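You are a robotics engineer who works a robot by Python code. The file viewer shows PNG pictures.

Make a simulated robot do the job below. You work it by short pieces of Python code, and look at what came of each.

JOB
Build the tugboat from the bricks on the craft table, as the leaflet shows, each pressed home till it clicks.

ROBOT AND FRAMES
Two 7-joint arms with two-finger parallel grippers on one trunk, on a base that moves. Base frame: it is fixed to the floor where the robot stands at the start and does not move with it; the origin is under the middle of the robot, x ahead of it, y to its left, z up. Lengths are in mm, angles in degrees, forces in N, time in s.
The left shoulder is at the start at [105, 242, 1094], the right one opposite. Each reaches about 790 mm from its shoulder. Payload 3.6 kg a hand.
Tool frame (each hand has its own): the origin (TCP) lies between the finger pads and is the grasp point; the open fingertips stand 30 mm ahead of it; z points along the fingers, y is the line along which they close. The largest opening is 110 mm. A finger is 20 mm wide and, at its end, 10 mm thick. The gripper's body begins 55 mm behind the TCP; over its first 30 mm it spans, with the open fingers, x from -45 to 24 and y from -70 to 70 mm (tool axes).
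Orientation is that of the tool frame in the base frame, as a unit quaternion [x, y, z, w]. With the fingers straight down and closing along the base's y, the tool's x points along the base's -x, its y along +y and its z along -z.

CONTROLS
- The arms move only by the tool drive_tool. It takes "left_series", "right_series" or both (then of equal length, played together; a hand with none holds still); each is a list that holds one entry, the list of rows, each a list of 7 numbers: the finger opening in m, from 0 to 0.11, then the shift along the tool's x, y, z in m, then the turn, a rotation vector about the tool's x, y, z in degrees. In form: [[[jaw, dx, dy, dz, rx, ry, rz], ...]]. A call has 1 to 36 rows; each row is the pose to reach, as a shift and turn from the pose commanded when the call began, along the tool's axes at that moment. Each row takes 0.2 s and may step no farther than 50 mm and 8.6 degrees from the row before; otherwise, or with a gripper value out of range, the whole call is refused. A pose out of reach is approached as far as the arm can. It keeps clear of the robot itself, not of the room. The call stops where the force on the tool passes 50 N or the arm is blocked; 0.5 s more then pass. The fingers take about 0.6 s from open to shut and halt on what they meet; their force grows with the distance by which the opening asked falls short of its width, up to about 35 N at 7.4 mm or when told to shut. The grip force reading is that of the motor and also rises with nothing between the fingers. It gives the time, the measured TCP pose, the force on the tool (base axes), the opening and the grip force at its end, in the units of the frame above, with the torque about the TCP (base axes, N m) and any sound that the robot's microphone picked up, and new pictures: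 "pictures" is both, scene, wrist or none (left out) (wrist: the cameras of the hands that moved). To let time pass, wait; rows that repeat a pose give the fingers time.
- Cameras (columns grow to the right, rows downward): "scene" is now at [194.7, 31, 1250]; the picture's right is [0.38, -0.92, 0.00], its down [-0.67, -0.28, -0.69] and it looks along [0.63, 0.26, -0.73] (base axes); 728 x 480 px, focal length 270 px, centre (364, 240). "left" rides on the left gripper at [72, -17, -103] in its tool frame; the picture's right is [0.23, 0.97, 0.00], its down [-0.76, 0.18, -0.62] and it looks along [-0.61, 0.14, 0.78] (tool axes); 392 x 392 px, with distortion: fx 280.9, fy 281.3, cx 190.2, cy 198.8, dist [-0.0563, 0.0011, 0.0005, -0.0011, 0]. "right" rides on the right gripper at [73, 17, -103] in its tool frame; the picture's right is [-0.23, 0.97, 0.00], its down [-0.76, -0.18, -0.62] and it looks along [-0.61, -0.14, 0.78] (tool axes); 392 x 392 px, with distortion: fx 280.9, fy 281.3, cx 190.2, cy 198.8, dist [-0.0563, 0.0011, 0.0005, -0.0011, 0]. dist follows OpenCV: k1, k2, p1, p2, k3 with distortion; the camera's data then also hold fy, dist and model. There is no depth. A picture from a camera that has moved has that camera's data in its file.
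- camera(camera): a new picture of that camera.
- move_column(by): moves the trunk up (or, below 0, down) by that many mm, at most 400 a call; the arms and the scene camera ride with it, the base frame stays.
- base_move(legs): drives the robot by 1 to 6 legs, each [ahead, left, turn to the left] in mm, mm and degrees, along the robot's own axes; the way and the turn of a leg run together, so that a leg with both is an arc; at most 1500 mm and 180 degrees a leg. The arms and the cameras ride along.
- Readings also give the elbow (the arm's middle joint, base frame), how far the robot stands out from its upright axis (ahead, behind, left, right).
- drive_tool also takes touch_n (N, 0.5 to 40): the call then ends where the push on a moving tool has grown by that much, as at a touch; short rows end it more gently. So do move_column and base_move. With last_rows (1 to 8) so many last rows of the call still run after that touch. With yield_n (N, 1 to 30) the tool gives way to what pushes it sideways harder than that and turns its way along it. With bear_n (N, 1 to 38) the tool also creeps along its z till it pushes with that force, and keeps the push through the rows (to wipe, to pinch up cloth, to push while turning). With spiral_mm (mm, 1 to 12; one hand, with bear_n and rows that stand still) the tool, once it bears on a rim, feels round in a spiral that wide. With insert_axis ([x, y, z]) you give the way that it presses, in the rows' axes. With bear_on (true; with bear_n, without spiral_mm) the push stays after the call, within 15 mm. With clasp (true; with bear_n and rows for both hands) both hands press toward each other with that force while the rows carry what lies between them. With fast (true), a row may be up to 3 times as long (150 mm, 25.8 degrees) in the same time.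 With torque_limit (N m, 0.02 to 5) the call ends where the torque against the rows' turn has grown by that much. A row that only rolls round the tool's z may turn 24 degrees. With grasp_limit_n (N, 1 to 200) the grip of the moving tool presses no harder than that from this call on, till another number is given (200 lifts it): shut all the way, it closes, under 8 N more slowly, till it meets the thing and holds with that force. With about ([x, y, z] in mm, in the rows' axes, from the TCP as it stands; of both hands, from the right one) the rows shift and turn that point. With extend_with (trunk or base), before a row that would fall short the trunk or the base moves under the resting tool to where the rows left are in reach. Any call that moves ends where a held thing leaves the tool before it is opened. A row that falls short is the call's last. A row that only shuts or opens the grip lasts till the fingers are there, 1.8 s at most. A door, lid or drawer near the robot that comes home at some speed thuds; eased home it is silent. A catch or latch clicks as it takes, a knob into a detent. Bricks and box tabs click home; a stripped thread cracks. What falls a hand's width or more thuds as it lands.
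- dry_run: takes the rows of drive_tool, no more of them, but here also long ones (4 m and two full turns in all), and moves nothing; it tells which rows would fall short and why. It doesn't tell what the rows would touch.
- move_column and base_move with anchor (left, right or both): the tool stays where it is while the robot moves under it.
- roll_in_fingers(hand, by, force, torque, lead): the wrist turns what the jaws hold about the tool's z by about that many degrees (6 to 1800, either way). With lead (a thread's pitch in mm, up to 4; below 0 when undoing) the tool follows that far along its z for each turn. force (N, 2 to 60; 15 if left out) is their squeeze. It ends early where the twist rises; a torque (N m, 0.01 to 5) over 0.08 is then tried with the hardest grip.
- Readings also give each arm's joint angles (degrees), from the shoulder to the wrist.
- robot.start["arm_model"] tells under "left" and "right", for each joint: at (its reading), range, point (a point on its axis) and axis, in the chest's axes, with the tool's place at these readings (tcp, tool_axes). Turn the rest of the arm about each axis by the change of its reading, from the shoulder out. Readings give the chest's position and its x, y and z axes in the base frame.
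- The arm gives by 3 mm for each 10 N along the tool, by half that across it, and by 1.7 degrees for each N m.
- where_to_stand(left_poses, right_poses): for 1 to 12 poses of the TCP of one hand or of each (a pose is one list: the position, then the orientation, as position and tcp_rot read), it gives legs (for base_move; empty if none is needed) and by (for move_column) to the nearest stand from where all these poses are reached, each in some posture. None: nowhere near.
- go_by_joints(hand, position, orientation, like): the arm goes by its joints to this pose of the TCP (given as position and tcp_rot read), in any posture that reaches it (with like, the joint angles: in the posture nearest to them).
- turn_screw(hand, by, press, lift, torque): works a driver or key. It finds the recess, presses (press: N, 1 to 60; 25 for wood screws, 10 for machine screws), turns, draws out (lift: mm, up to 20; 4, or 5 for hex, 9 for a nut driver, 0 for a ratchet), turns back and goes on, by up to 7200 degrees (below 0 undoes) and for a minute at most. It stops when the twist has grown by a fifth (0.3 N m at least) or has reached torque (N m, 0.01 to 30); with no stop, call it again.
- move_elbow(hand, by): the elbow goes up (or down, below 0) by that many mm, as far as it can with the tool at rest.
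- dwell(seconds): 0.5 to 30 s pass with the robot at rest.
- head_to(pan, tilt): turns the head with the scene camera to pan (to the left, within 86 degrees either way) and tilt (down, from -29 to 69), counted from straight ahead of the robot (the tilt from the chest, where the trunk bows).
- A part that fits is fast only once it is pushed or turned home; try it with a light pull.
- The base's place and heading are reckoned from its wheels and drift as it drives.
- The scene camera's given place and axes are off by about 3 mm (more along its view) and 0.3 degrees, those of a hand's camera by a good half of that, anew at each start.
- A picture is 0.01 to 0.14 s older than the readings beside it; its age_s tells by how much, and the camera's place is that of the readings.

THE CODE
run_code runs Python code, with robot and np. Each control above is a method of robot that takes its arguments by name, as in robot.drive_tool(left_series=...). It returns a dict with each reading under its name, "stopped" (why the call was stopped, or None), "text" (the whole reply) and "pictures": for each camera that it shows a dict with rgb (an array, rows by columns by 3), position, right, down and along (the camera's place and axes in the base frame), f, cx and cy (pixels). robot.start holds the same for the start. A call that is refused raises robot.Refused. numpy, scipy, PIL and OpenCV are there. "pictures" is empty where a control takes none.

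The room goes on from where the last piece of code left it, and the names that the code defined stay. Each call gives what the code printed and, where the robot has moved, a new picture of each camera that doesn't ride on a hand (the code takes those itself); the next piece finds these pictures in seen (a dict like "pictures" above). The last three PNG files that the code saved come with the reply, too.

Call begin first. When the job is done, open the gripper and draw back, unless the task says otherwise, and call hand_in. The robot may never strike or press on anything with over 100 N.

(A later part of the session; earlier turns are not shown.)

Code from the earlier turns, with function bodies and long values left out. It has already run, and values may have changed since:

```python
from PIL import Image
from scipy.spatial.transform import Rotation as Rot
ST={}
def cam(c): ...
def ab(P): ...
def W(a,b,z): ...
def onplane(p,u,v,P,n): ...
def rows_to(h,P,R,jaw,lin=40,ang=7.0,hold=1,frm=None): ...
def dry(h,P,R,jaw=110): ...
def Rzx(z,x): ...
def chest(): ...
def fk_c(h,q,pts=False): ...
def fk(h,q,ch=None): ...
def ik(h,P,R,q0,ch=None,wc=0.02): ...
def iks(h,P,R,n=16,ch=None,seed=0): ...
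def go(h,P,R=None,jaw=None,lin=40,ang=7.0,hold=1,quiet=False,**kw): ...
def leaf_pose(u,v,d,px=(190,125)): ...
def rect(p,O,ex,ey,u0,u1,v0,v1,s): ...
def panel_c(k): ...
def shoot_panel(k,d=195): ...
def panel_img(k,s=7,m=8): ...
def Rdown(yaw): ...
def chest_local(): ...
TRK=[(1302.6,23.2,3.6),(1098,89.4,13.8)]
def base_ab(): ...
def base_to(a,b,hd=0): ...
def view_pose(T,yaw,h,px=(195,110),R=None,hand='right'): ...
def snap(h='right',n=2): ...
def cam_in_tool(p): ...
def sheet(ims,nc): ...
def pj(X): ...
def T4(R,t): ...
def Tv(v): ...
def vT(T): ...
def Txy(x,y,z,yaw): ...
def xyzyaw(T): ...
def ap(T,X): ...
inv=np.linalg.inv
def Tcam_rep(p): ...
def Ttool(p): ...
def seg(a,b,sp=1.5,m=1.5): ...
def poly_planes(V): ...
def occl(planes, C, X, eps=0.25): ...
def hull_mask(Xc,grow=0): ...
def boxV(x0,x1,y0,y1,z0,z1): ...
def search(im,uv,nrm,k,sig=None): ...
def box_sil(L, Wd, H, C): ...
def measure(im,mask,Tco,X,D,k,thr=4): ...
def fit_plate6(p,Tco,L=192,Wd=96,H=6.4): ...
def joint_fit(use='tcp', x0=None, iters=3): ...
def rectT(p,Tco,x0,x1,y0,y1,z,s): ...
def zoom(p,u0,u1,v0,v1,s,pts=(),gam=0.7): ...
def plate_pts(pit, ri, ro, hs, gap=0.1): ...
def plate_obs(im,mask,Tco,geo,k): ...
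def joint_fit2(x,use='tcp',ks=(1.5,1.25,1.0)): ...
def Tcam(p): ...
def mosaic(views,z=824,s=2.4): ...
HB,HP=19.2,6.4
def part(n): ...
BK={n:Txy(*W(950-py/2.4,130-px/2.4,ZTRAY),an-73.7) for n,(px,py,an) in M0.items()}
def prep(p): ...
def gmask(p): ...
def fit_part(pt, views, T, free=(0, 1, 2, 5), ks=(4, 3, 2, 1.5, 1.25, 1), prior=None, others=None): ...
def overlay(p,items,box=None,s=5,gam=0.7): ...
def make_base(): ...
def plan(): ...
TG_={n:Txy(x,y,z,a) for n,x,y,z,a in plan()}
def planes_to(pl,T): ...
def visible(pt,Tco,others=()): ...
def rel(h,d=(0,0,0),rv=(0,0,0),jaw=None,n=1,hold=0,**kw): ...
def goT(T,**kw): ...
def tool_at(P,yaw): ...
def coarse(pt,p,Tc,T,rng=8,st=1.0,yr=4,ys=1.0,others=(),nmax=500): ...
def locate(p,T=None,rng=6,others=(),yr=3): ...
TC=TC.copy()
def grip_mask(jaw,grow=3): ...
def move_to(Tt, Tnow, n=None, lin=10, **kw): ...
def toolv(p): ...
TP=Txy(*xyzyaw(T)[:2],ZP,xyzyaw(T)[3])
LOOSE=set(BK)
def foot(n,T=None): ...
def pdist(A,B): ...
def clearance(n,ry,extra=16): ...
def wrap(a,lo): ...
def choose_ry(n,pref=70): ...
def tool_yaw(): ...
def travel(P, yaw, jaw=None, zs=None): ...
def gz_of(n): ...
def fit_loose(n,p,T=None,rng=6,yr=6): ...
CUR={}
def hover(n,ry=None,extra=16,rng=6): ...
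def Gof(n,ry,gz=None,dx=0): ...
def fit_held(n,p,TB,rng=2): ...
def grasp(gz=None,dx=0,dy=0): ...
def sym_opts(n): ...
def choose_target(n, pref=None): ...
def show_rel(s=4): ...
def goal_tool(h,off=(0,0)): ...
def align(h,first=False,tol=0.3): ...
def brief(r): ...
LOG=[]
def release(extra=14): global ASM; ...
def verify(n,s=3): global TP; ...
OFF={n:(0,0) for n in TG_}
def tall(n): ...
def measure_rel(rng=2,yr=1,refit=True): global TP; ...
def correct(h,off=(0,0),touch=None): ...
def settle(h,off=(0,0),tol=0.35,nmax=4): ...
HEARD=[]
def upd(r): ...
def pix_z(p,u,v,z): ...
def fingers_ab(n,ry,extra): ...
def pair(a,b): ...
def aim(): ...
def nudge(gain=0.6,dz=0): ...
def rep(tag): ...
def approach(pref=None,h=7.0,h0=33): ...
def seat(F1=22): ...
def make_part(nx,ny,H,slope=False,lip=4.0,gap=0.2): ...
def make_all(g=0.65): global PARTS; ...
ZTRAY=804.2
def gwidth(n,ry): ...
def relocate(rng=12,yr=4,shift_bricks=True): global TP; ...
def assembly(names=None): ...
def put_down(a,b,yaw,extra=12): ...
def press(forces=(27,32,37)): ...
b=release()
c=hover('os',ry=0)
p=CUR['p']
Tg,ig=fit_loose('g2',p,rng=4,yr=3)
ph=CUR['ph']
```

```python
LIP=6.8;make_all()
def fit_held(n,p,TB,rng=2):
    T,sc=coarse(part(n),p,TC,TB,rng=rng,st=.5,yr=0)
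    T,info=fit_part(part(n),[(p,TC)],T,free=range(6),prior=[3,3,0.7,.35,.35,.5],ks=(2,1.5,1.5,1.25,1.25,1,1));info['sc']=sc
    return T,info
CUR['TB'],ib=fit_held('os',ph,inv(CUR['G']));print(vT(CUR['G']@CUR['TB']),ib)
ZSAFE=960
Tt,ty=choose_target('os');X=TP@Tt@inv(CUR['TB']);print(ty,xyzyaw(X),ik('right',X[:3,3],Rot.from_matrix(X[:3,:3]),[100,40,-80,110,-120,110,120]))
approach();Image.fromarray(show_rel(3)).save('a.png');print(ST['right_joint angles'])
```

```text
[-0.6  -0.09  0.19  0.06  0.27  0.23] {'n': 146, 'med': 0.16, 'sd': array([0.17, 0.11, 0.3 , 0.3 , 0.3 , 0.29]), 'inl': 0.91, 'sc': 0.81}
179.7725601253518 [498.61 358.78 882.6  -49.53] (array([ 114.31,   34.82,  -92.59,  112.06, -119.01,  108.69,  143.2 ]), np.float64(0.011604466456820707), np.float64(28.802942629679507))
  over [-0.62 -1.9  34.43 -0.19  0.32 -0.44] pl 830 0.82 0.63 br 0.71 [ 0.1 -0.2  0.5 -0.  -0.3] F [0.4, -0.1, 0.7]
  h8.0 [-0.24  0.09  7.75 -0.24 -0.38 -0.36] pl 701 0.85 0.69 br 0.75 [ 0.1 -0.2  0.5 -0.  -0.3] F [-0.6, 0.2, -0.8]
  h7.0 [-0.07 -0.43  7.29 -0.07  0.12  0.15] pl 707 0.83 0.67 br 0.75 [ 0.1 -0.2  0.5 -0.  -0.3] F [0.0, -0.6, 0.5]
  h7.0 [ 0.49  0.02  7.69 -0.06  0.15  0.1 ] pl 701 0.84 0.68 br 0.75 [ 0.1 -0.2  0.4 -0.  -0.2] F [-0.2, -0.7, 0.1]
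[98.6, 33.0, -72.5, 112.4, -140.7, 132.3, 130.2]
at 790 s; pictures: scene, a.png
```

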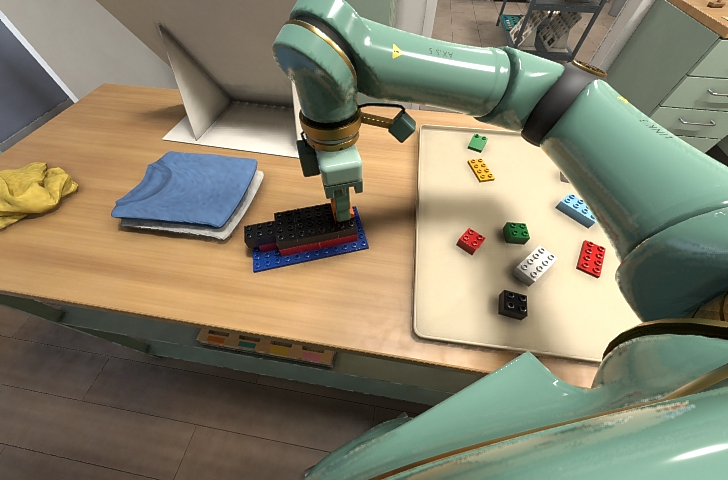

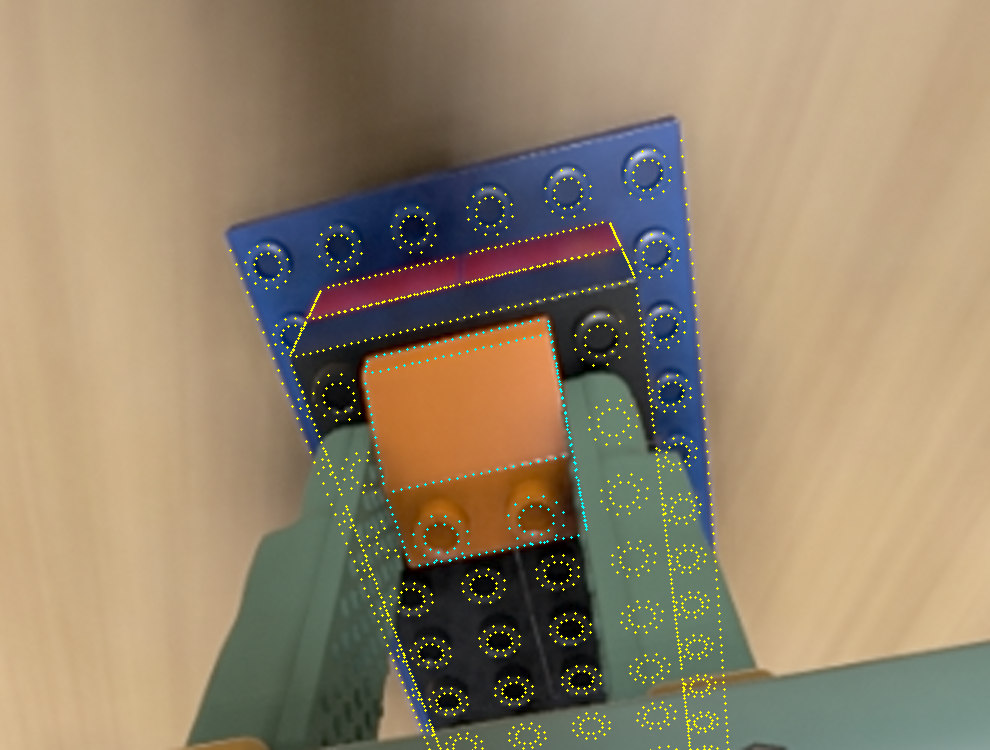

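```python
seat();press();b=release()
c=hover('yp',extra=14)
pair(b,c).save('a.png')
p=CUR['p']
for H in(4.8,5.5,6.4,7.2,8,9.6):
    pt=make_part(4,2,H,gap=0.65);T,ib=fit_part(pt,[(p,Tcam(p))],CUR['T']@Txy(0,0,HP-H,0),free=range(6),prior=[5,5,5,.1,.1,3],ks=(2,1.5,1.25,1,1));print(H,xyzyaw(T),ib['med'],ib['inl'],ib['n'])
```

```text
touch [-0.04  0.1   3.78  0.4   0.12 -0.24] pl 664 0.81 0.71 br 0.82 [ 0.1 -0.2  0.5 -0.  -0.3] F [0.2, -0.3, -0.6]
  nudged [-0.22  0.06  4.39 -0.23 -0.37 -0.2 ] pl 662 0.83 0.69 br 0.77 [ 0.1 -0.2  0.4 -0.  -0.3] F [-0.6, 0.5, 0.0]
  nudged [-0.14 -0.52  4.84 -0.03  0.11 -0.18] pl 681 0.84 0.7 br 0.75 [ 0.1 -0.2  0.5 -0.  -0.3] F [-0.2, 0.1, 0.8]
  nudged [-0.13 -0.52  4.83 -0.03  0.11 -0.21] pl 681 0.85 0.72 br 0.74 [ 0.1 -0.2  0.4 -0.  -0.3] F [0.6, -0.3, 0.3]
  4N [-0.08  0.05  3.82  0.03  0.34 -0.37] pl 649 0.81 0.68 br 0.8 [ 0.1 -0.1  0.5 -0.  -0.3] F [0.3, -1.0, 3.6]
   >> heard click at 801.9
  22N [-0.02  0.02  0.46 -0.27 -0.15 -0.16] pl 621 0.79 0.7 br 0.76 [ 0.1 -0.1  0.5 -0.  -0.3] F [1.8, -2.5, 21.4]
released os [-0.7, 0.4, -0.2]
plate [455.94 405.17 806.21 131.34] 0.86 0.61 | brick off [ 0.74 -0.12  3.03  0.06  1.41  0.23] 0.89
yp moved [-6.6   5.13  0.94  0.01  0.02 -0.12] {'n': 281, 'med': 0.24, 'sd': array([0.15, 0.05, 0.37, 0.12, 0.12, 0.13]), 'inl': 0.77, 'sc': 0.54} joints [ 114.   76.  -93.  102. -125.  114.    4.]
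4.8 [ 758.44  173.21  806.57 -143.03] 0.22 0.83 264
5.5 [ 758.58  173.29  806.09 -143.04] 0.22 0.82 265
6.4 [ 758.74  173.39  805.48 -143.02] 0.24 0.79 285
7.2 [ 758.7   173.37  804.6  -142.99] 0.23 0.8 238
8 [ 758.59  173.31  803.6  -143.01] 0.22 0.83 236
9.6 [ 758.43  173.21  801.74 -143.06] 0.21 0.85 239
at 814 s; pictures: scene, a.png
```

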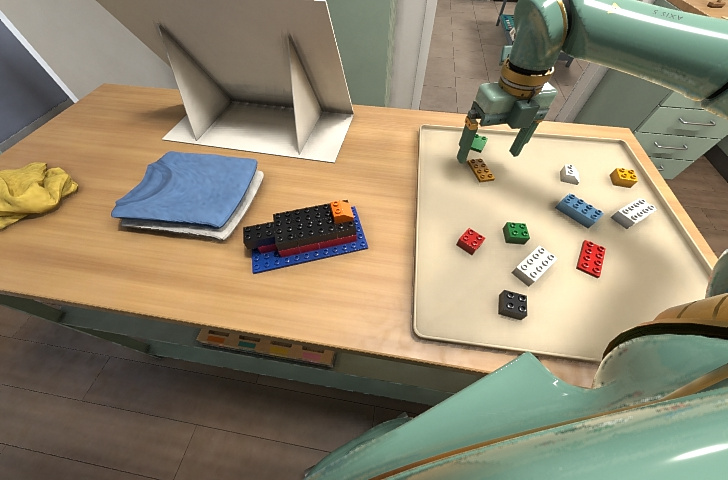

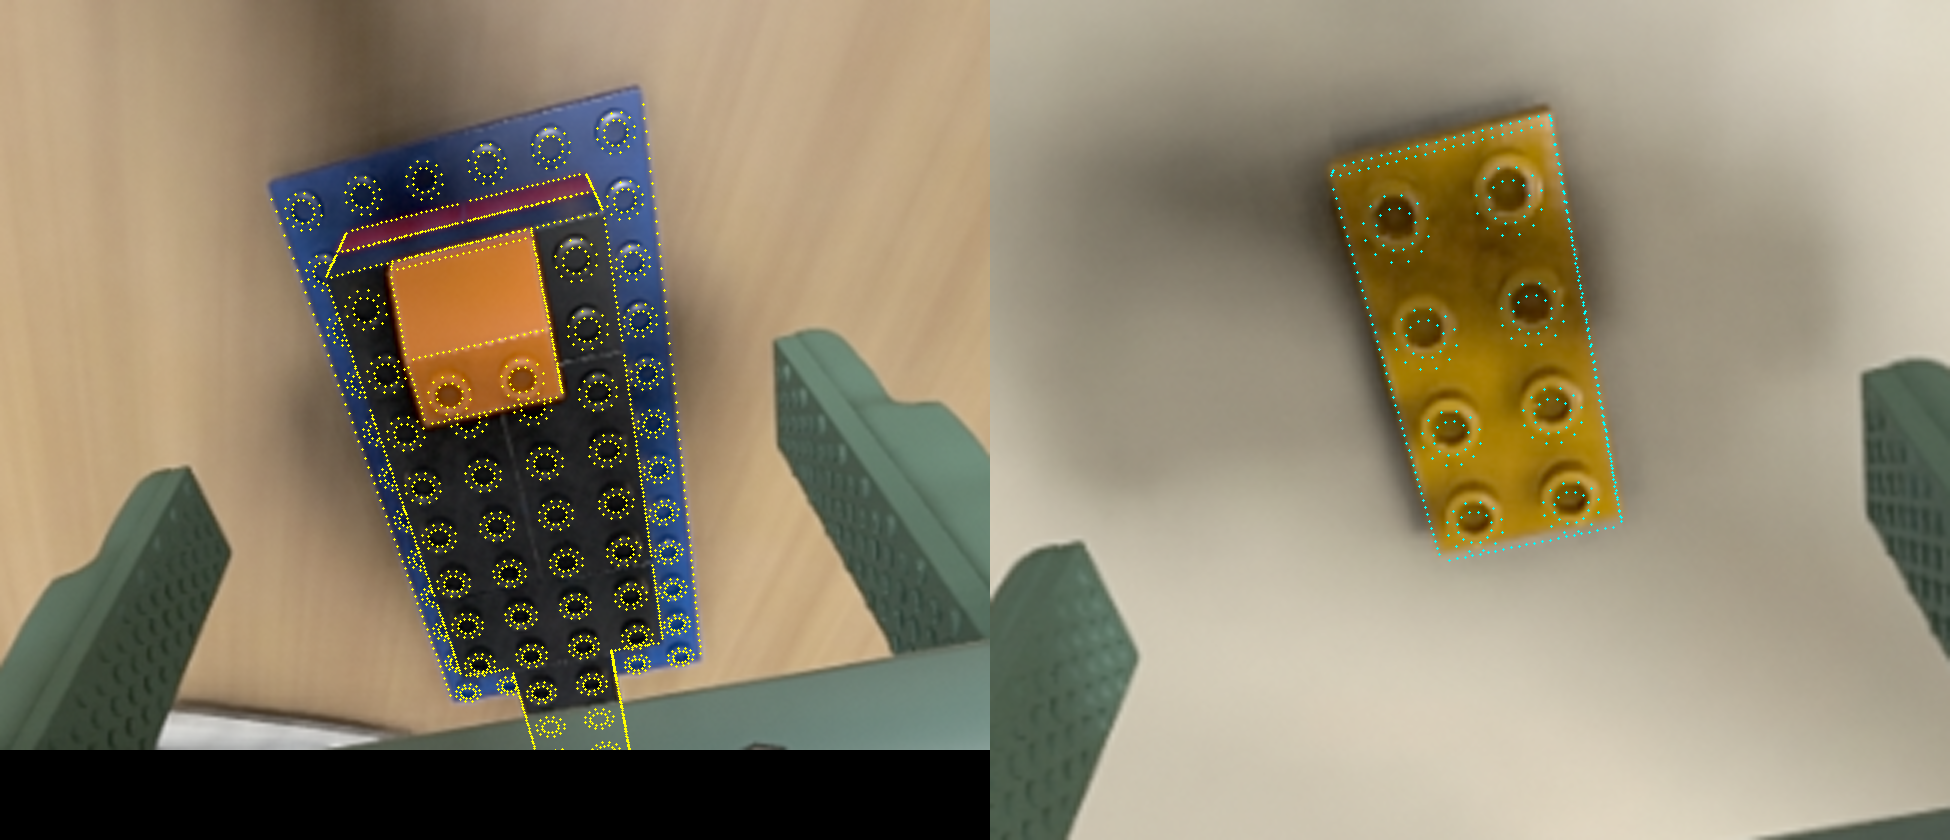

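```python
c=hover('yp',extra=14)
p=CUR['p']
for H in(4.8,5.5,6.4,7.2,8,9.6):
    pt=make_part(4,2,H,gap=0.65);T,ib=fit_part(pt,[(p,Tcam(p))],CUR['T']@Txy(0,0,HP-H,0),free=range(6),prior=[5,5,5,.1,.1,3],ks=(2,1.5,1.25,1,1));print(H,xyzyaw(T),ib['med'],ib['inl'],ib['n'])
Image.fromarray(c).save('a.png')
```

```text
go: None err 3.2 0.3 clock: 817.2
yp moved [-1.38 -0.33  1.21 -0.04 -0.01 -0.11] {'n': 376, 'med': 0.2, 'sd': array([0.12, 0.05, 0.28, 0.12, 0.11, 0.11]), 'inl': 0.87, 'sc': 0.8} joints [ 112.   76.  -91.  101. -126.  114.    2.]
4.8 [ 759.62  174.45  807.26 -143.09] 0.18 0.88 373
5.5 [ 759.6   174.44  806.52 -143.08] 0.19 0.87 379
6.4 [ 759.58  174.44  805.57 -143.11] 0.2 0.87 379
7.2 [ 759.59  174.44  804.81 -143.09] 0.19 0.85 378
8 [ 759.59  174.45  804.   -143.1 ] 0.2 0.87 371
9.6 [ 759.58  174.45  802.39 -143.11] 0.19 0.88 386
at 818 s; pictures: scene, a.png
```

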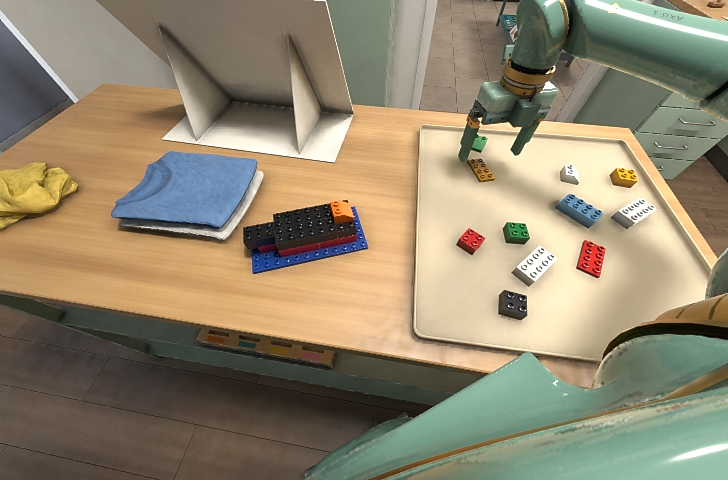

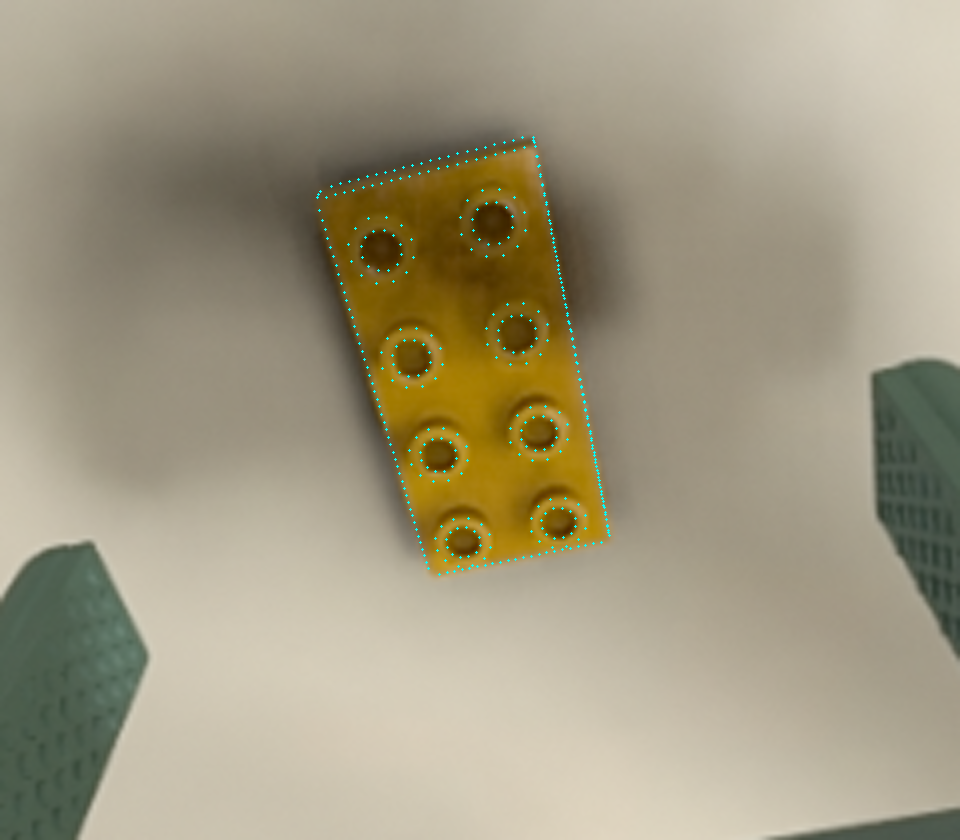

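```python
def grasp_thin():
    n,ry,p,T=CUR['n'],CUR['ry'],CUR['p'],CUR['T'];w=gwidth(n,ry)
    G=Gof(n,ry,1.0);up=T@G@Tv([0,0,-20,0,0,0])
    move_to(up,toolv(p),jaw=min(110,w+CUR['extra']),hold=2)
    p=snap();T,info=fit_loose(n,p,T=Txy(*xyzyaw(T)[:2],ZTRAY+.5,xyzyaw(T)[3]),rng=2,yr=1.5);print('near',vT(inv(toolv(p))@T@G),info)
    r=move_to(T@G@Tv([0,0,-4,0,0,0]),toolv(p),lin=2.5,touch_n=4)
    if r['stopped']: raise RuntimeError('early touch')
    r=rel('right',(0,0,9),n=22,touch_n=2);print('floor',r['stopped'] is not None,ST['right_position'],ST['right_contact_force'])
    if not r['stopped']: raise RuntimeError('no floor')
    rel('right',(0,0,-0.8),n=1,hold=1);print(ST['right_position'],ST['right_contact_force'])
    rel('right',jaw=w+2,hold=1)
    rel('right',jaw=w-10,hold=3);print('grip',ST['right_gripper_width'],ST['right_gripper_force'],ST['right_contact_force'],ST['right_position'])
    rel('right',(0,0,-12),n=3);rel('right',(0,0,-33),n=2)
    p=snap();TB,info=fit_held(n,p,inv(G));CUR.update(TB=TB,G=G,ph=p);LOOSE.discard(n)
    print('held',vT(G@TB),info,ST['right_gripper_width'])
    return overlay(p,[(part(n),inv(TC)@TB,(0,255,255))],box=(110,270,60,230),s=6)
Image.fromarray(grasp_thin()).save('a.png')
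ph=CUR['ph']
for H in(5.5,6.4,7.2,8):
    pt=make_part(4,2,H,gap=0.65);T,ib=fit_part(pt,[(ph,TC)],CUR['TB']@Txy(0,0,HP-H,0),free=range(6),prior=[5,5,5,.5,.5,3],ks=(2,1.5,1.25,1,1));print(H,vT(CUR['G']@T),ib['med'],ib['inl'],ib['n'])
```

```text
near [-0.24 -0.33 20.05  0.08 -0.32  0.38] {'n': 375, 'med': 0.24, 'sd': array([0.11, 0.04, 0.23, 0.12, 0.11, 0.1 ]), 'inl': 0.87, 'sc': 0.79}
floor True [760.5, 172.4, 835.5] [0.6, 0.3, -0.2]
[760.5, 172.4, 835.4] [0.7, 0.0, 0.3]
grip 31.0 31.3 [-0.2, -0.1, 0.5] [760.4, 172.3, 835.6]
held [ 1.33  0.08 -0.05 -0.21 -0.34  0.36] {'n': 294, 'med': 0.18, 'sd': array([0.14, 0.07, 0.22, 0.27, 0.2 , 0.11]), 'inl': 0.93, 'sc': 0.76} 31.0
5.5 [ 1.29  0.08  0.89 -0.41 -0.46  0.39] 0.18 0.9 292
6.4 [ 1.44  0.04 -0.2  -0.4  -0.56  0.38] 0.18 0.93 294
7.2 [ 1.47  0.02 -1.04 -0.44 -0.56  0.38] 0.19 0.88 298
8 [ 1.43  0.03 -1.76 -0.43 -0.53  0.39] 0.18 0.91 280
at 830 s; pictures: scene, a.png
```

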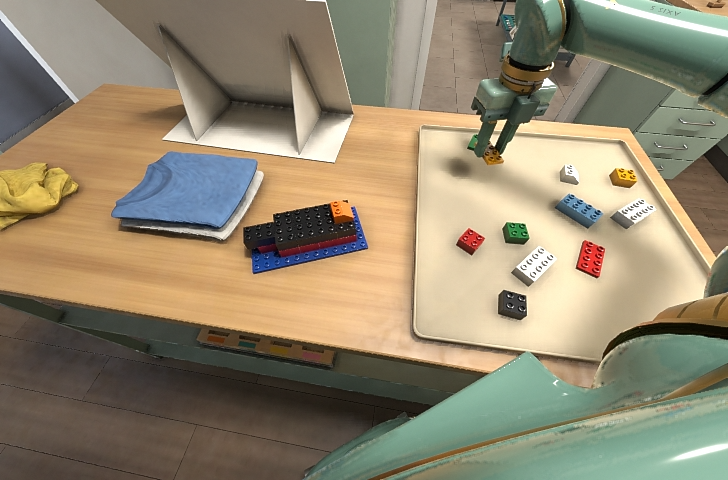

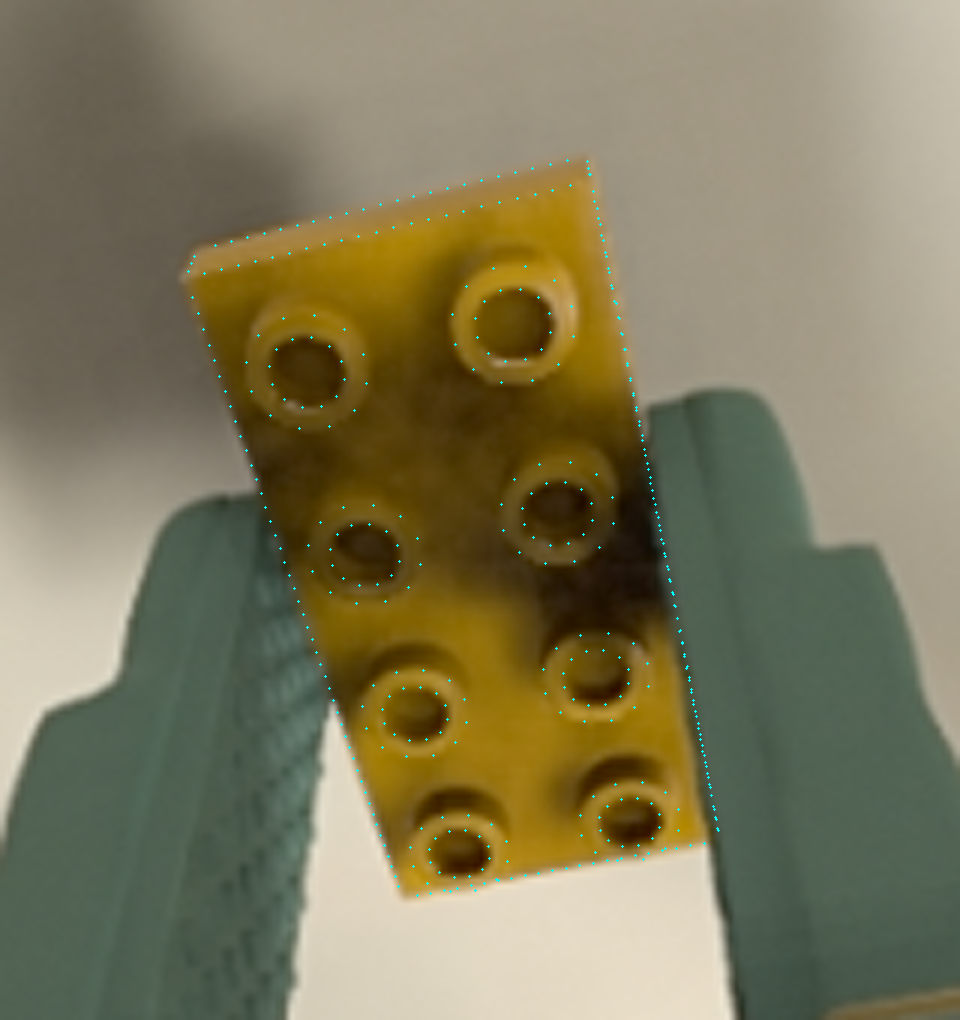

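```python
BIAS=-0.2
approach();seat();press();b=release()
def side_view(side,tilt=40,d=230,xc=0,zc=30):
    # camera looks at the boat's long side; side=+1: from the plate's +y side
    yaw=xyzyaw(TP)[3]+90*side
    R=Rdown(yaw)*Rot.from_euler('y',-tilt,degrees=True)
    T=ap(TP,np.array([[xc,0,zc]]))[0]
    vt=np.array([-0.61,-0.14,0.78])+np.array([-0.76,-0.18,-0.62])*(100-198.8)/281;vw=R.apply(vt/np.linalg.norm(vt))
    return T-vw*d-R.apply(TC[:3,3]),R,vw
for s in(1,-1):
    P,R,vw=side_view(s);print(ab(P),vw,ab(P+R.apply([0,0,30])),ab(P+R.apply(TC[:3,3])),ik('right',P,R,ST['right_joint angles']))
Image.fromarray(b).save('a.png')
```

```text
go: None err 3.2 0.3 clock: 836.3
  over [-1.75  1.15 35.24  0.16  0.23 -0.29] pl 631 0.79 0.61 br 0.83 [-0.1  0.   0.3 -0.1 -0.1] F [0.5, -0.1, -0.4]
  h8.0 [ 0.22  0.95  9.24  0.03  0.28 -0.17] pl 395 0.88 0.66 br 0.89 [-0.1  0.1  0.3 -0.  -0.1] F [0.3, 0.8, -0.3]
  h7.0 [-0.53  0.05  6.99 -0.04 -0.2  -0.2 ] pl 388 0.88 0.65 br 0.81 [-0.1  0.1  0.4 -0.1 -0.1] F [-0.3, -0.4, 0.5]
  touch [ 0.16  0.69  3.92 -0.06 -0.15 -0.12] pl 363 0.87 0.65 br 0.84 [-0.1  0.   0.3 -0.1 -0. ] F [1.0, 0.6, 1.6]
  nudged [-0.59  0.49  4.25  0.05 -0.04 -0.01] pl 382 0.86 0.65 br 0.85 [ 0.  -0.   0.1 -0.2 -0.2] F [-0.1, 0.0, 0.8]
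  nudged [-0.13 -0.11  4.9  -0.11 -0.19 -0.18] pl 390 0.86 0.67 br 0.88 [-0.1  0.1  0.4 -0.  -0. ] F [-0.5, 0.2, 0.1]
  4N [-0.25  0.16  3.25 -0.1  -0.2   0.07] pl 366 0.86 0.62 br 0.8 [-0.1  0.1  0.3 -0.  -0.1] F [0.4, 1.2, 3.6]
  22N [-0.21  0.21  0.17 -0.23 -0.06  0.07] pl 344 0.88 0.59 br 0.8 [-0.   0.   0.3 -0.1 -0.2] F [1.1, -1.8, 20.7]
   >> heard click at 854.8
  27N [-0.13  0.17 -0.04 -0.14  0.18 -0.01] pl 344 0.89 0.64 br 0.81 [-0.1  0.1  0.6 -0.2 -0.7] F [1.8, -0.1, 26.6]
released yp [-0.2, 1.5, 0.0]
plate [456.14 405.43 806.16 131.59] 0.86 0.59 | brick off [ 0.45 -0.15  1.26 -0.73 -0.31  0.25] 0.91
[481.18 227.59 922.05] [ 0.69  0.51 -0.51] [498.62 235.83 899.07] [366.77 192.23 954.2 ] (array([ 141.91,    9.01, -107.29,  136.41, -135.71,  104.52,  -76.22]), np.float64(0.02896734806582869), np.float64(7.5936433511331245))
[622.01 294.63 922.05] [-0.69 -0.51 -0.51] [604.58 286.4  899.07] [736.42 329.99 954.2 ] (array([ 118.34,    1.78, -115.23,   37.56,  -97.17,  149.42,  -15.06]), np.float64(0.07272808131067125), np.float64(14.583030852941846))
at 861 s; pictures: scene, a.png
```

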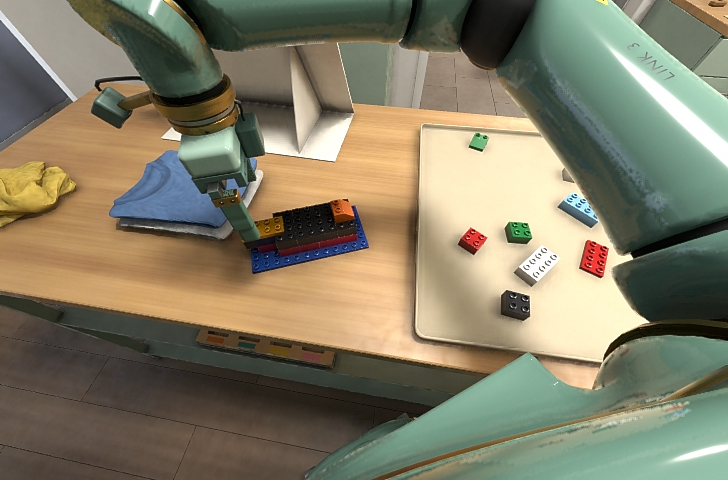

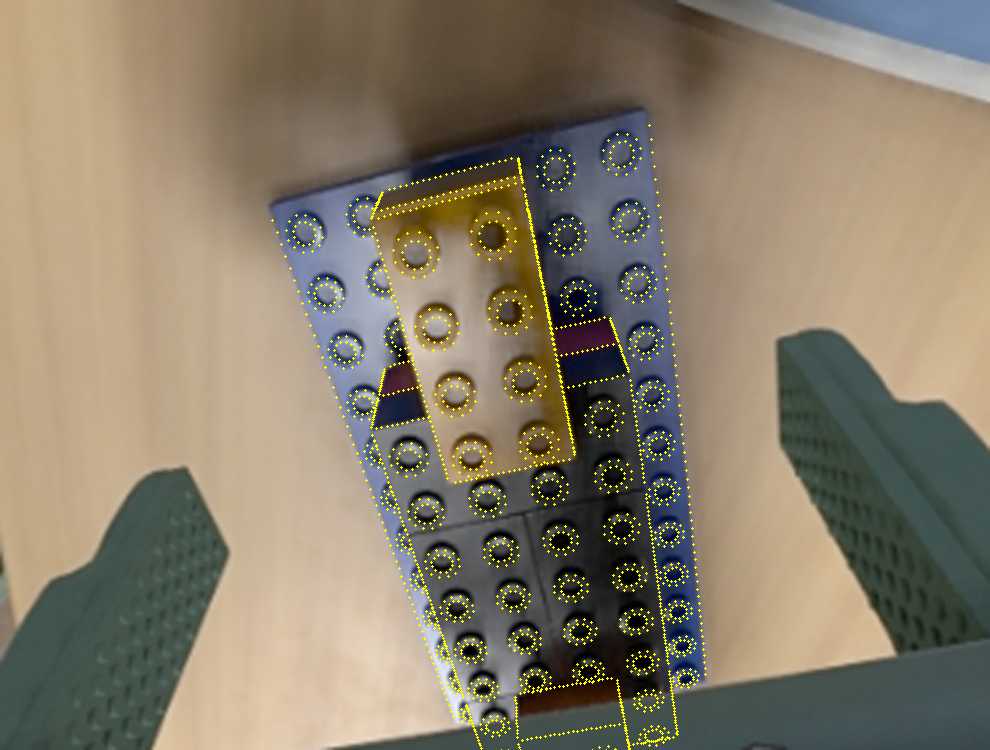

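```python
TRKa=np.array(sorted(TRK))
def chest_at(a,b,hd,z):
    f=np.interp(z,TRKa[:,0],TRKa[:,1]);bw=np.interp(z,TRKa[:,0],TRKa[:,2]);Rz=Rot.from_euler('z',hd+16.3,degrees=True)
    return W(a,b,z)+Rz.apply([f,0,0]),(Rz*Rot.from_euler('y',bw,degrees=True)).as_matrix()
for st in[(108,24,35,1040),(105,130,20,1040),(85,200,10,1060)]:
    ch=chest_at(*st);out=[]
    for n in ['w4a','w4b','ws','y2','b4','r2b','rp','k2','gs']:
        x=xyzyaw(BK[n]);ry=choose_ry(n);o=[]
        for z in(842,960):
            q,e_,m=ik('right',np.array([x[0],x[1],z]),Rdown(x[3]+ry),[120,70,-100,100,-120,115,-30],ch);o.append('%d/%d%s'%(q[3],m,'X' if e_>1 else ''))
        out.append(n+':'+','.join(o))
    print(st,out)
```

```text
(108, 24, 35, 1040) ['w4a:143/0X,143/0X', 'w4b:107/27,103/22', 'ws:94/43,90/29', 'y2:80/41,75/28', 'b4:119/24,115/24', 'r2b:143/0,138/5', 'rp:140/3,134/9', 'k2:143/0X,143/0X', 'gs:75/43,70/38']
(105, 130, 20, 1040) ['w4a:142/1,137/6', 'w4b:90/42,86/29', 'ws:77/39,72/30', 'y2:56/41,49/29', 'b4:105/38,101/9', 'r2b:137/6,132/11', 'rp:127/16,122/21', 'k2:143/0X,143/0X', 'gs:59/45,53/40']
(85, 200, 10, 1060) ['w4a:127/16,124/19', 'w4b:65/42,62/32', 'ws:43/41,38/36', 'y2:11/9X,11/9X', 'b4:84/21,81/10', 'r2b:123/20,120/23', 'rp:109/34,107/27', 'k2:143/0X,141/2', 'gs:11/9X,11/9X']
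at 861 s; pictures: none, as the robot has not moved
```

```python
TG_['w4a'],TG_['w4b']=TG_['w4b'],TG_['w4a'];OFF['w4a'],OFF['w4b']=OFF['w4b'],OFF['w4a']
print(xyzyaw(TG_['w4b']),OFF['w4b'],clearance('w4b',90,12),fingers_ab('w4b',90,12))
c=hover('w4b',extra=12,rng=8);Image.fromarray(c).save('a.png')
```

```text
[-16.    0.   38.4  90. ] (0, 0) [(41.6, 'y2'), (14.7, 'b4')] [[[713.2, -342.2], [728.8, -329.7], [735.7, -338.3], [720.1, -350.8]], [[665.9, -283.0], [681.5, -270.6], [674.7, -262.0], [659.1, -274.5]]]
go: None err 5.9 0.1 clock: 866.4
go: None err 3.7 0.2 clock: 867.7
w4b moved [ 0.47 -0.3   0.74 -0.09  0.02  0.24] {'n': 381, 'med': 0.19, 'sd': array([0.06, 0.11, 0.23, 0.11, 0.11, 0.12]), 'inl': 0.93, 'sc': 0.77} joints [ 109.  116.  -84.  108. -129.  120.  -53.]
at 868 s; pictures: scene, a.png
```

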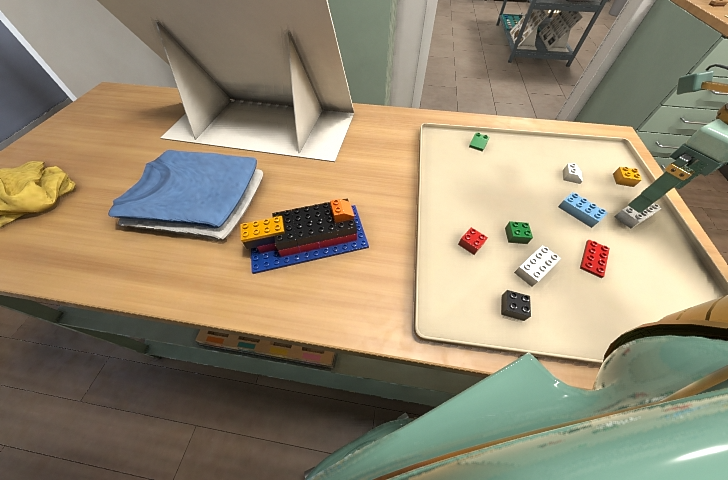

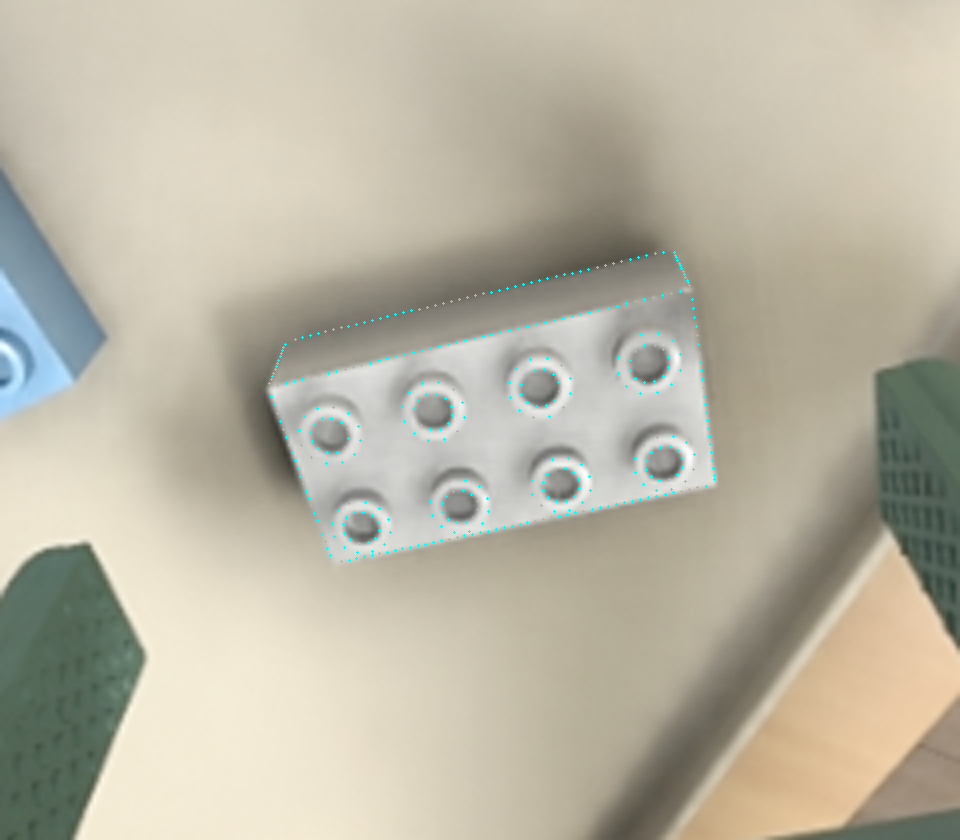

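```python
def press(forces=(27,32,37)):
    n=CUR['n'];k0=CUR['k0']
    clicked=lambda:any('click' in str(h[2]) for h in HEARD[k0:])
    for F in forces:
        if clicked() and CUR['err'][2]<1.5: break
        r=rel('right',n=1,hold=13,bear_n=F);measure_rel();rep('%dN'%F)
        if r['stopped']: print(r['stopped'])
    LOG.append((n,clicked(),CUR['err'].round(2).tolist()))
    if not(clicked() and CUR['err'][2]<1.5):
        rel('right',n=1,hold=9,bear_n=1.5);raise RuntimeError('no click')
BIAS=-0.1
a=grasp();approach();seat();press();b=release()
c=hover('ws',ry=0,extra=14,rng=8)
pair(b,c).save('a.png')
```

```text
near [-0.43 -0.72 24.19  0.09  0.04 -0.26] {'n': 374, 'med': 0.24, 'sd': array([0.06, 0.11, 0.21, 0.11, 0.11, 0.12]), 'inl': 0.89, 'sc': 0.74}
grip 62.6 31.0 [0.6, 0.4, 1.1] [755.8, -99.4, 844.1]
held [ 0.28  0.09  0.01 -0.15 -0.02 -0.18] {'n': 321, 'med': 0.23, 'sd': array([0.09, 0.12, 0.18, 0.2 , 0.23, 0.16]), 'inl': 0.88, 'sc': 0.79} 62.6
go: None err 3.0 0.5 clock: 877.5
  over [-0.78 -0.26 35.65  0.16  0.4  -0.1 ] pl 773 0.8 0.65 br 0.9 [-0.   0.   0.3 -0.2 -0. ] F [0.2, 0.8, -0.3]
  h8.0 [-0.48  0.29  8.97 -0.36  0.06 -0.16] pl 920 0.79 0.66 br 0.87 [-0.   0.   0.3 -0.1 -0. ] F [1.3, -0.1, -0.2]
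  h7.0 [-0.34  0.4   6.82  0.02  0.05  0.22] pl 928 0.79 0.68 br 0.88 [-0.   0.   0.3 -0.1 -0. ] F [0.8, 0.6, 0.3]
  touch [-0.16  0.16  4.17 -0.03  0.06  0.05] pl 941 0.79 0.67 br 0.88 [-0.   0.1  0.3 -0.1 -0.1] F [0.2, 0.0, 0.3]
  4N [-0.13  0.09  3.67  0.04  0.08 -0.11] pl 937 0.78 0.68 br 0.88 [-0.   0.1  0.3 -0.1 -0.1] F [-1.3, -0.7, 4.1]
  22N [-0.14  0.1   3.04 -0.24 -0.02 -0.08] pl 941 0.77 0.67 br 0.88 [-0.   0.   0.3 -0.2 -0. ] F [1.4, -2.1, 21.0]
  eased [-0.16  0.1   2.99 -0.12  0.03 -0.09] pl 931 0.77 0.69 br 0.88 [-0.   0.   0.3 -0.2 -0. ] F [0.1, 0.0, -1.1]
  4N [-0.16  0.12  3.   -0.22  0.07 -0.09] pl 935 0.78 0.71 br 0.89 [-0.   0.   0.3 -0.2 -0.1] F [-0.3, 1.3, 2.6]
  22N [-0.17  0.12  2.72 -0.57  0.02 -0.13] pl 953 0.8 0.73 br 0.89 [-0.   0.   0.3 -0.2 -0.1] F [3.8, -2.0, 21.0]
  eased [-0.19  0.09  2.68 -0.33  0.09 -0.14] pl 943 0.79 0.67 br 0.87 [-0.   0.   0.3 -0.2 -0.1] F [0.1, -0.2, -1.7]
  4N [-0.17  0.11  2.71 -0.46  0.11 -0.13] pl 946 0.78 0.69 br 0.88 [-0.   0.   0.3 -0.2 -0.1] F [2.7, -1.3, 5.9]
  22N [-0.15  0.1   2.71 -0.43  0.08 -0.13] pl 933 0.8 0.74 br 0.87 [-0.   0.   0.3 -0.2 -0.1] F [0.5, -2.3, 20.6]
  eased [-0.16  0.06  2.71 -0.3   0.1  -0.12] pl 936 0.77 0.72 br 0.88 [-0.   0.   0.3 -0.2 -0.1] F [-0.6, -0.5, -0.6]
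  4N [-0.16  0.09  2.68 -0.38  0.1  -0.11] pl 937 0.8 0.71 br 0.88 [-0.   0.   0.3 -0.2 -0.1] F [-1.0, 0.0, 2.9]
  22N [-0.15  0.07  2.51 -0.66 -0.15 -0.11] pl 945 0.81 0.72 br 0.85 [ 0.   0.   0.3 -0.2 -0.1] F [0.4, -0.2, 21.2]
  27N [-0.18  0.1   0.3  -0.42  0.21 -0.11] pl 933 0.79 0.59 br 0.86 [-0.  -0.   0.3 -0.3 -0.1] F [1.3, -0.1, 25.1]
   >> heard click at 931.1
  32N [-0.19  0.13  0.23 -0.33  0.25 -0.11] pl 925 0.8 0.62 br 0.88 [-0.  -0.1  0.3 -0.4 -0. ] F [0.3, 2.0, 31.8]
released w4b [0.9, 1.4, 2.1]
plate [457.67 404.23 806.11 132.1 ] 0.83 0.61 | brick off [-0.09  0.24  0.42  0.88  0.49  0.14] 0.93
ws moved [ 0.93  1.36  1.6  -0.01  0.   -0.64] {'n': 215, 'med': 0.14, 'sd': array([0.16, 0.06, 0.38, 0.12, 0.12, 0.24]), 'inl': 0.88, 'sc': 0.86} joints [  92.   96.  -69.   94. -128.  117.   94.]
at 948 s; pictures: scene, a.png
```

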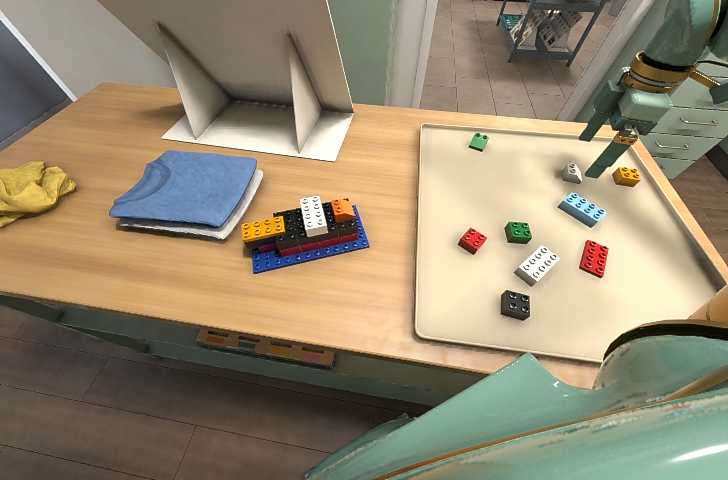

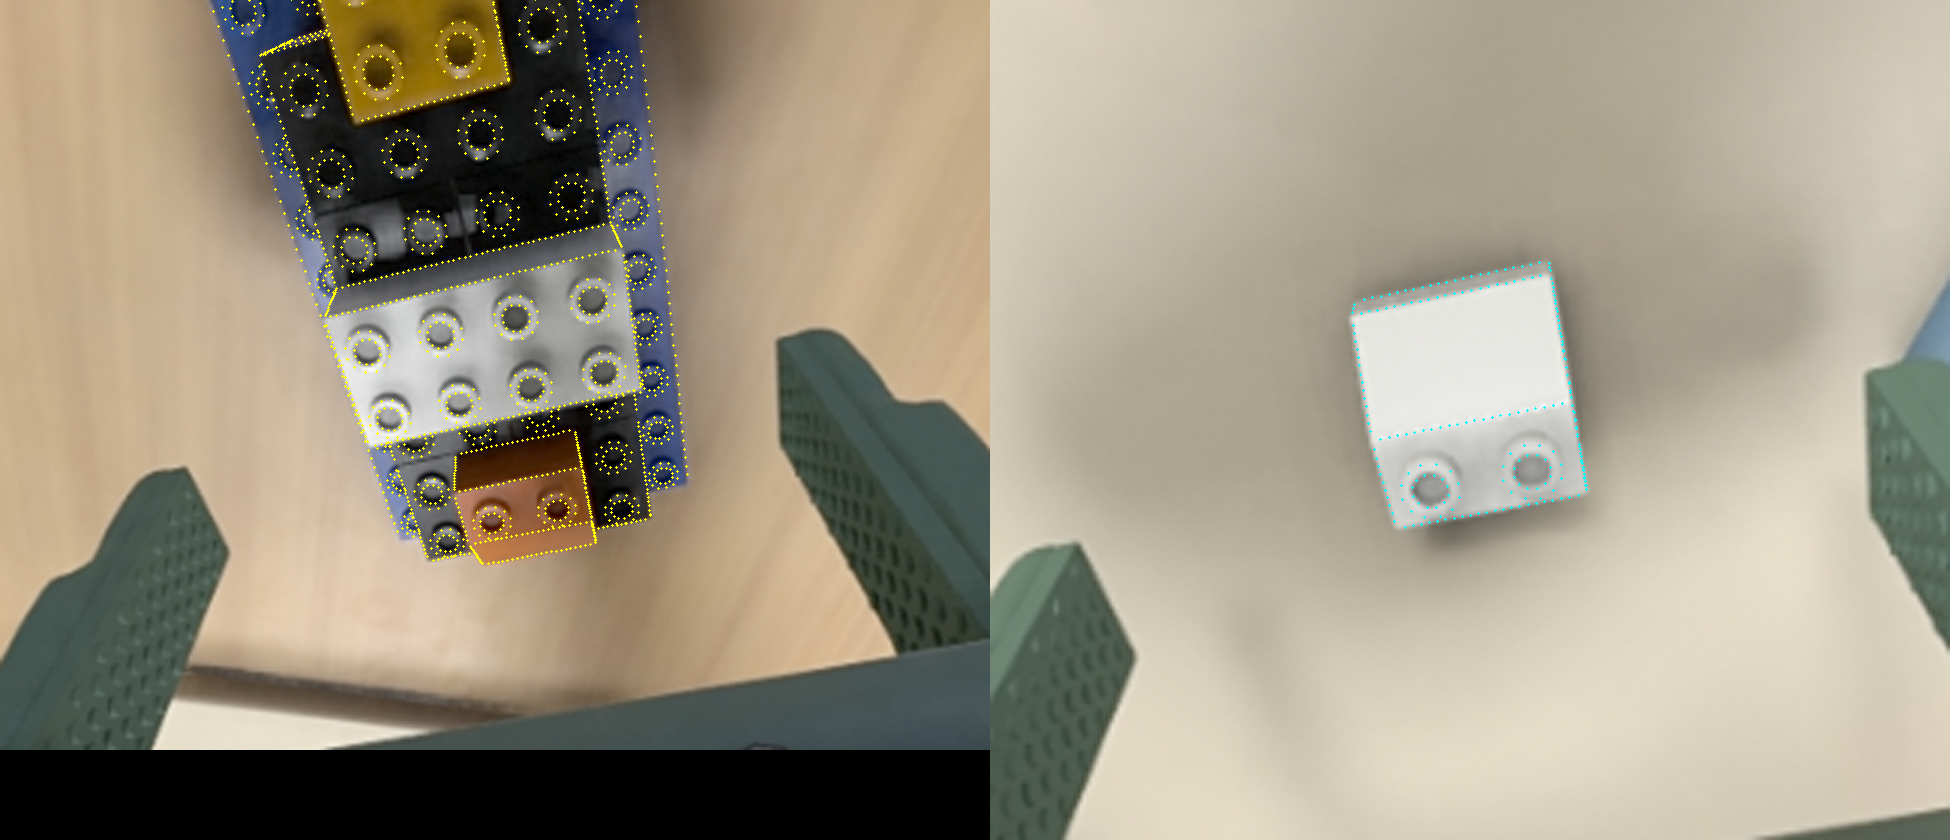

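```python
def seat(F1=23):
    r=rel('right',(0,0,8),n=16,touch_n=2);measure_rel();rep('touch')
    for it in range(5):
        for k in range(3):
            if np.abs(CUR['err'][:2]-aim()).max()>0.33 and CUR['err'][2]>3.0:
                nudge(dz=-0.2);measure_rel();rep('nudged')
        r=rel('right',n=1,hold=9,bear_n=4);measure_rel();rep('4N');z4=CUR['err'][2]
        if CUR['err'][2]<5.4 and np.abs(CUR['err'][:2]-aim()).max()<0.75:
            r=rel('right',n=1,hold=13,bear_n=F1);measure_rel();rep('%dN'%F1)
            if CUR['err'][2]<2.6: return
            r=rel('right',n=1,hold=13,bear_n=30);measure_rel();rep('30N')
            if CUR['err'][2]<2.6 or CUR['err'][2]<z4-0.9: return
            rel('right',n=1,hold=9,bear_n=2)
        rel('right',(0,0,-1.6),n=1,hold=1);measure_rel();rep('eased')
    raise RuntimeError('not entered')
BIAS=0.1
a=grasp(dx=-3);approach();seat();press();b=release()
c=hover('y2',extra=12,rng=8);print(fingers_ab('y2',CUR['ry'],12),clearance('y2',CUR['ry'],12))
pair(b,c).save('a.png')
```

```text
near [ 0.4  -0.19 24.5  -0.04 -0.1  -0.19] {'n': 214, 'med': 0.14, 'sd': array([0.15, 0.06, 0.33, 0.12, 0.12, 0.22]), 'inl': 0.88, 'sc': 0.86}
grip 30.7 30.3 [0.2, -1.2, -0.5] [816.6, 8.4, 844.1]
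held [-0.37 -0.03  0.44  0.09 -0.04  0.03] {'n': 144, 'med': 0.19, 'sd': array([0.18, 0.11, 0.31, 0.31, 0.3 , 0.29]), 'inl': 0.9, 'sc': 0.83} 30.7
go: None err 3.3 0.4 clock: 966.1
go: None err 3.3 0.5 clock: 966.9
  over [ 1.58  0.55 37.4   0.02  0.28  0.11] pl 937 0.86 0.71 br 0.82 [ 0.1 -0.   0.2  0.2  0.3] F [-0.9, -0.8, -0.2]
  h8.0 [-0.93  0.08  8.15 -0.29  0.31 -0.23] pl 744 0.8 0.67 br 0.8 [ 0.2 -0.3  0.4 -0.1  0.2] F [-1.0, -0.2, 0.5]
  h7.0 [-0.93  0.08  8.2  -0.31  0.3  -0.22] pl 737 0.82 0.71 br 0.79 [ 0.2 -0.3  0.4 -0.1  0.2] F [0.9, 0.0, -1.1]
  h7.0 [ 0.2  -0.53  7.67  0.35 -0.09  0.  ] pl 719 0.8 0.65 br 0.84 [ 0.2 -0.3  0.3 -0.1  0.2] F [-0.1, -1.0, 0.2]
  h7.0 [-0.43  0.36  6.86  0.58 -0.12  0.26] pl 735 0.82 0.68 br 0.85 [ 0.1 -0.1  0.2  0.1  0.2] F [1.0, 1.1, 1.5]
  h7.0 [ 0.21  0.31  6.92 -0.07  0.    0.26] pl 735 0.79 0.69 br 0.79 [ 0.2 -0.1  0.2  0.1  0.2] F [0.6, 0.1, -0.5]
  touch [ 0.03 -0.08  3.92 -0.02  0.18  0.1 ] pl 677 0.82 0.66 br 0.76 [ 0.2 -0.3  0.4 -0.   0.3] F [1.1, -0.7, -1.1]
  4N [-0.01 -0.02  3.36 -0.33 -0.05 -0.04] pl 688 0.8 0.62 br 0.8 [ 0.2 -0.3  0.3 -0.1  0.2] F [1.2, -0.6, 3.8]
   >> heard click at 984.2
  23N [-0.02 -0.08  0.28 -0.36  0.15 -0.06] pl 683 0.87 0.68 br 0.91 [ 0.1 -0.3  0.2 -0.1  0.2] F [1.7, -0.5, 23.2]
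released ws [1.0, 0.4, 0.7]
plate [457.88 405.79 806.69 132.02] 0.84 0.68 | brick off [ 0.34 -0.18  1.29 -0.33  0.42  0.09] 0.89
go: None err 3.5 0.1 clock: 995.9
y2 moved [-1.08 -0.93  0.21 -0.02 -0.05 -0.8 ] {'n': 265, 'med': 0.15, 'sd': array([0.15, 0.06, 0.35, 0.11, 0.11, 0.2 ]), 'inl': 0.92, 'sc': 0.87} joints [ 102.  100.  -80.   80. -129.  117. -109.]
[[[815.6, -335.6], [817.5, -315.7], [828.5, -316.8], [826.5, -336.7]], [[772.1, -331.4], [774.0, -311.5], [763.1, -310.4], [761.1, -330.3]]] [(149.2, 'b4'), (104.0, 'b4')]
at 998 s; pictures: scene, a.png
```

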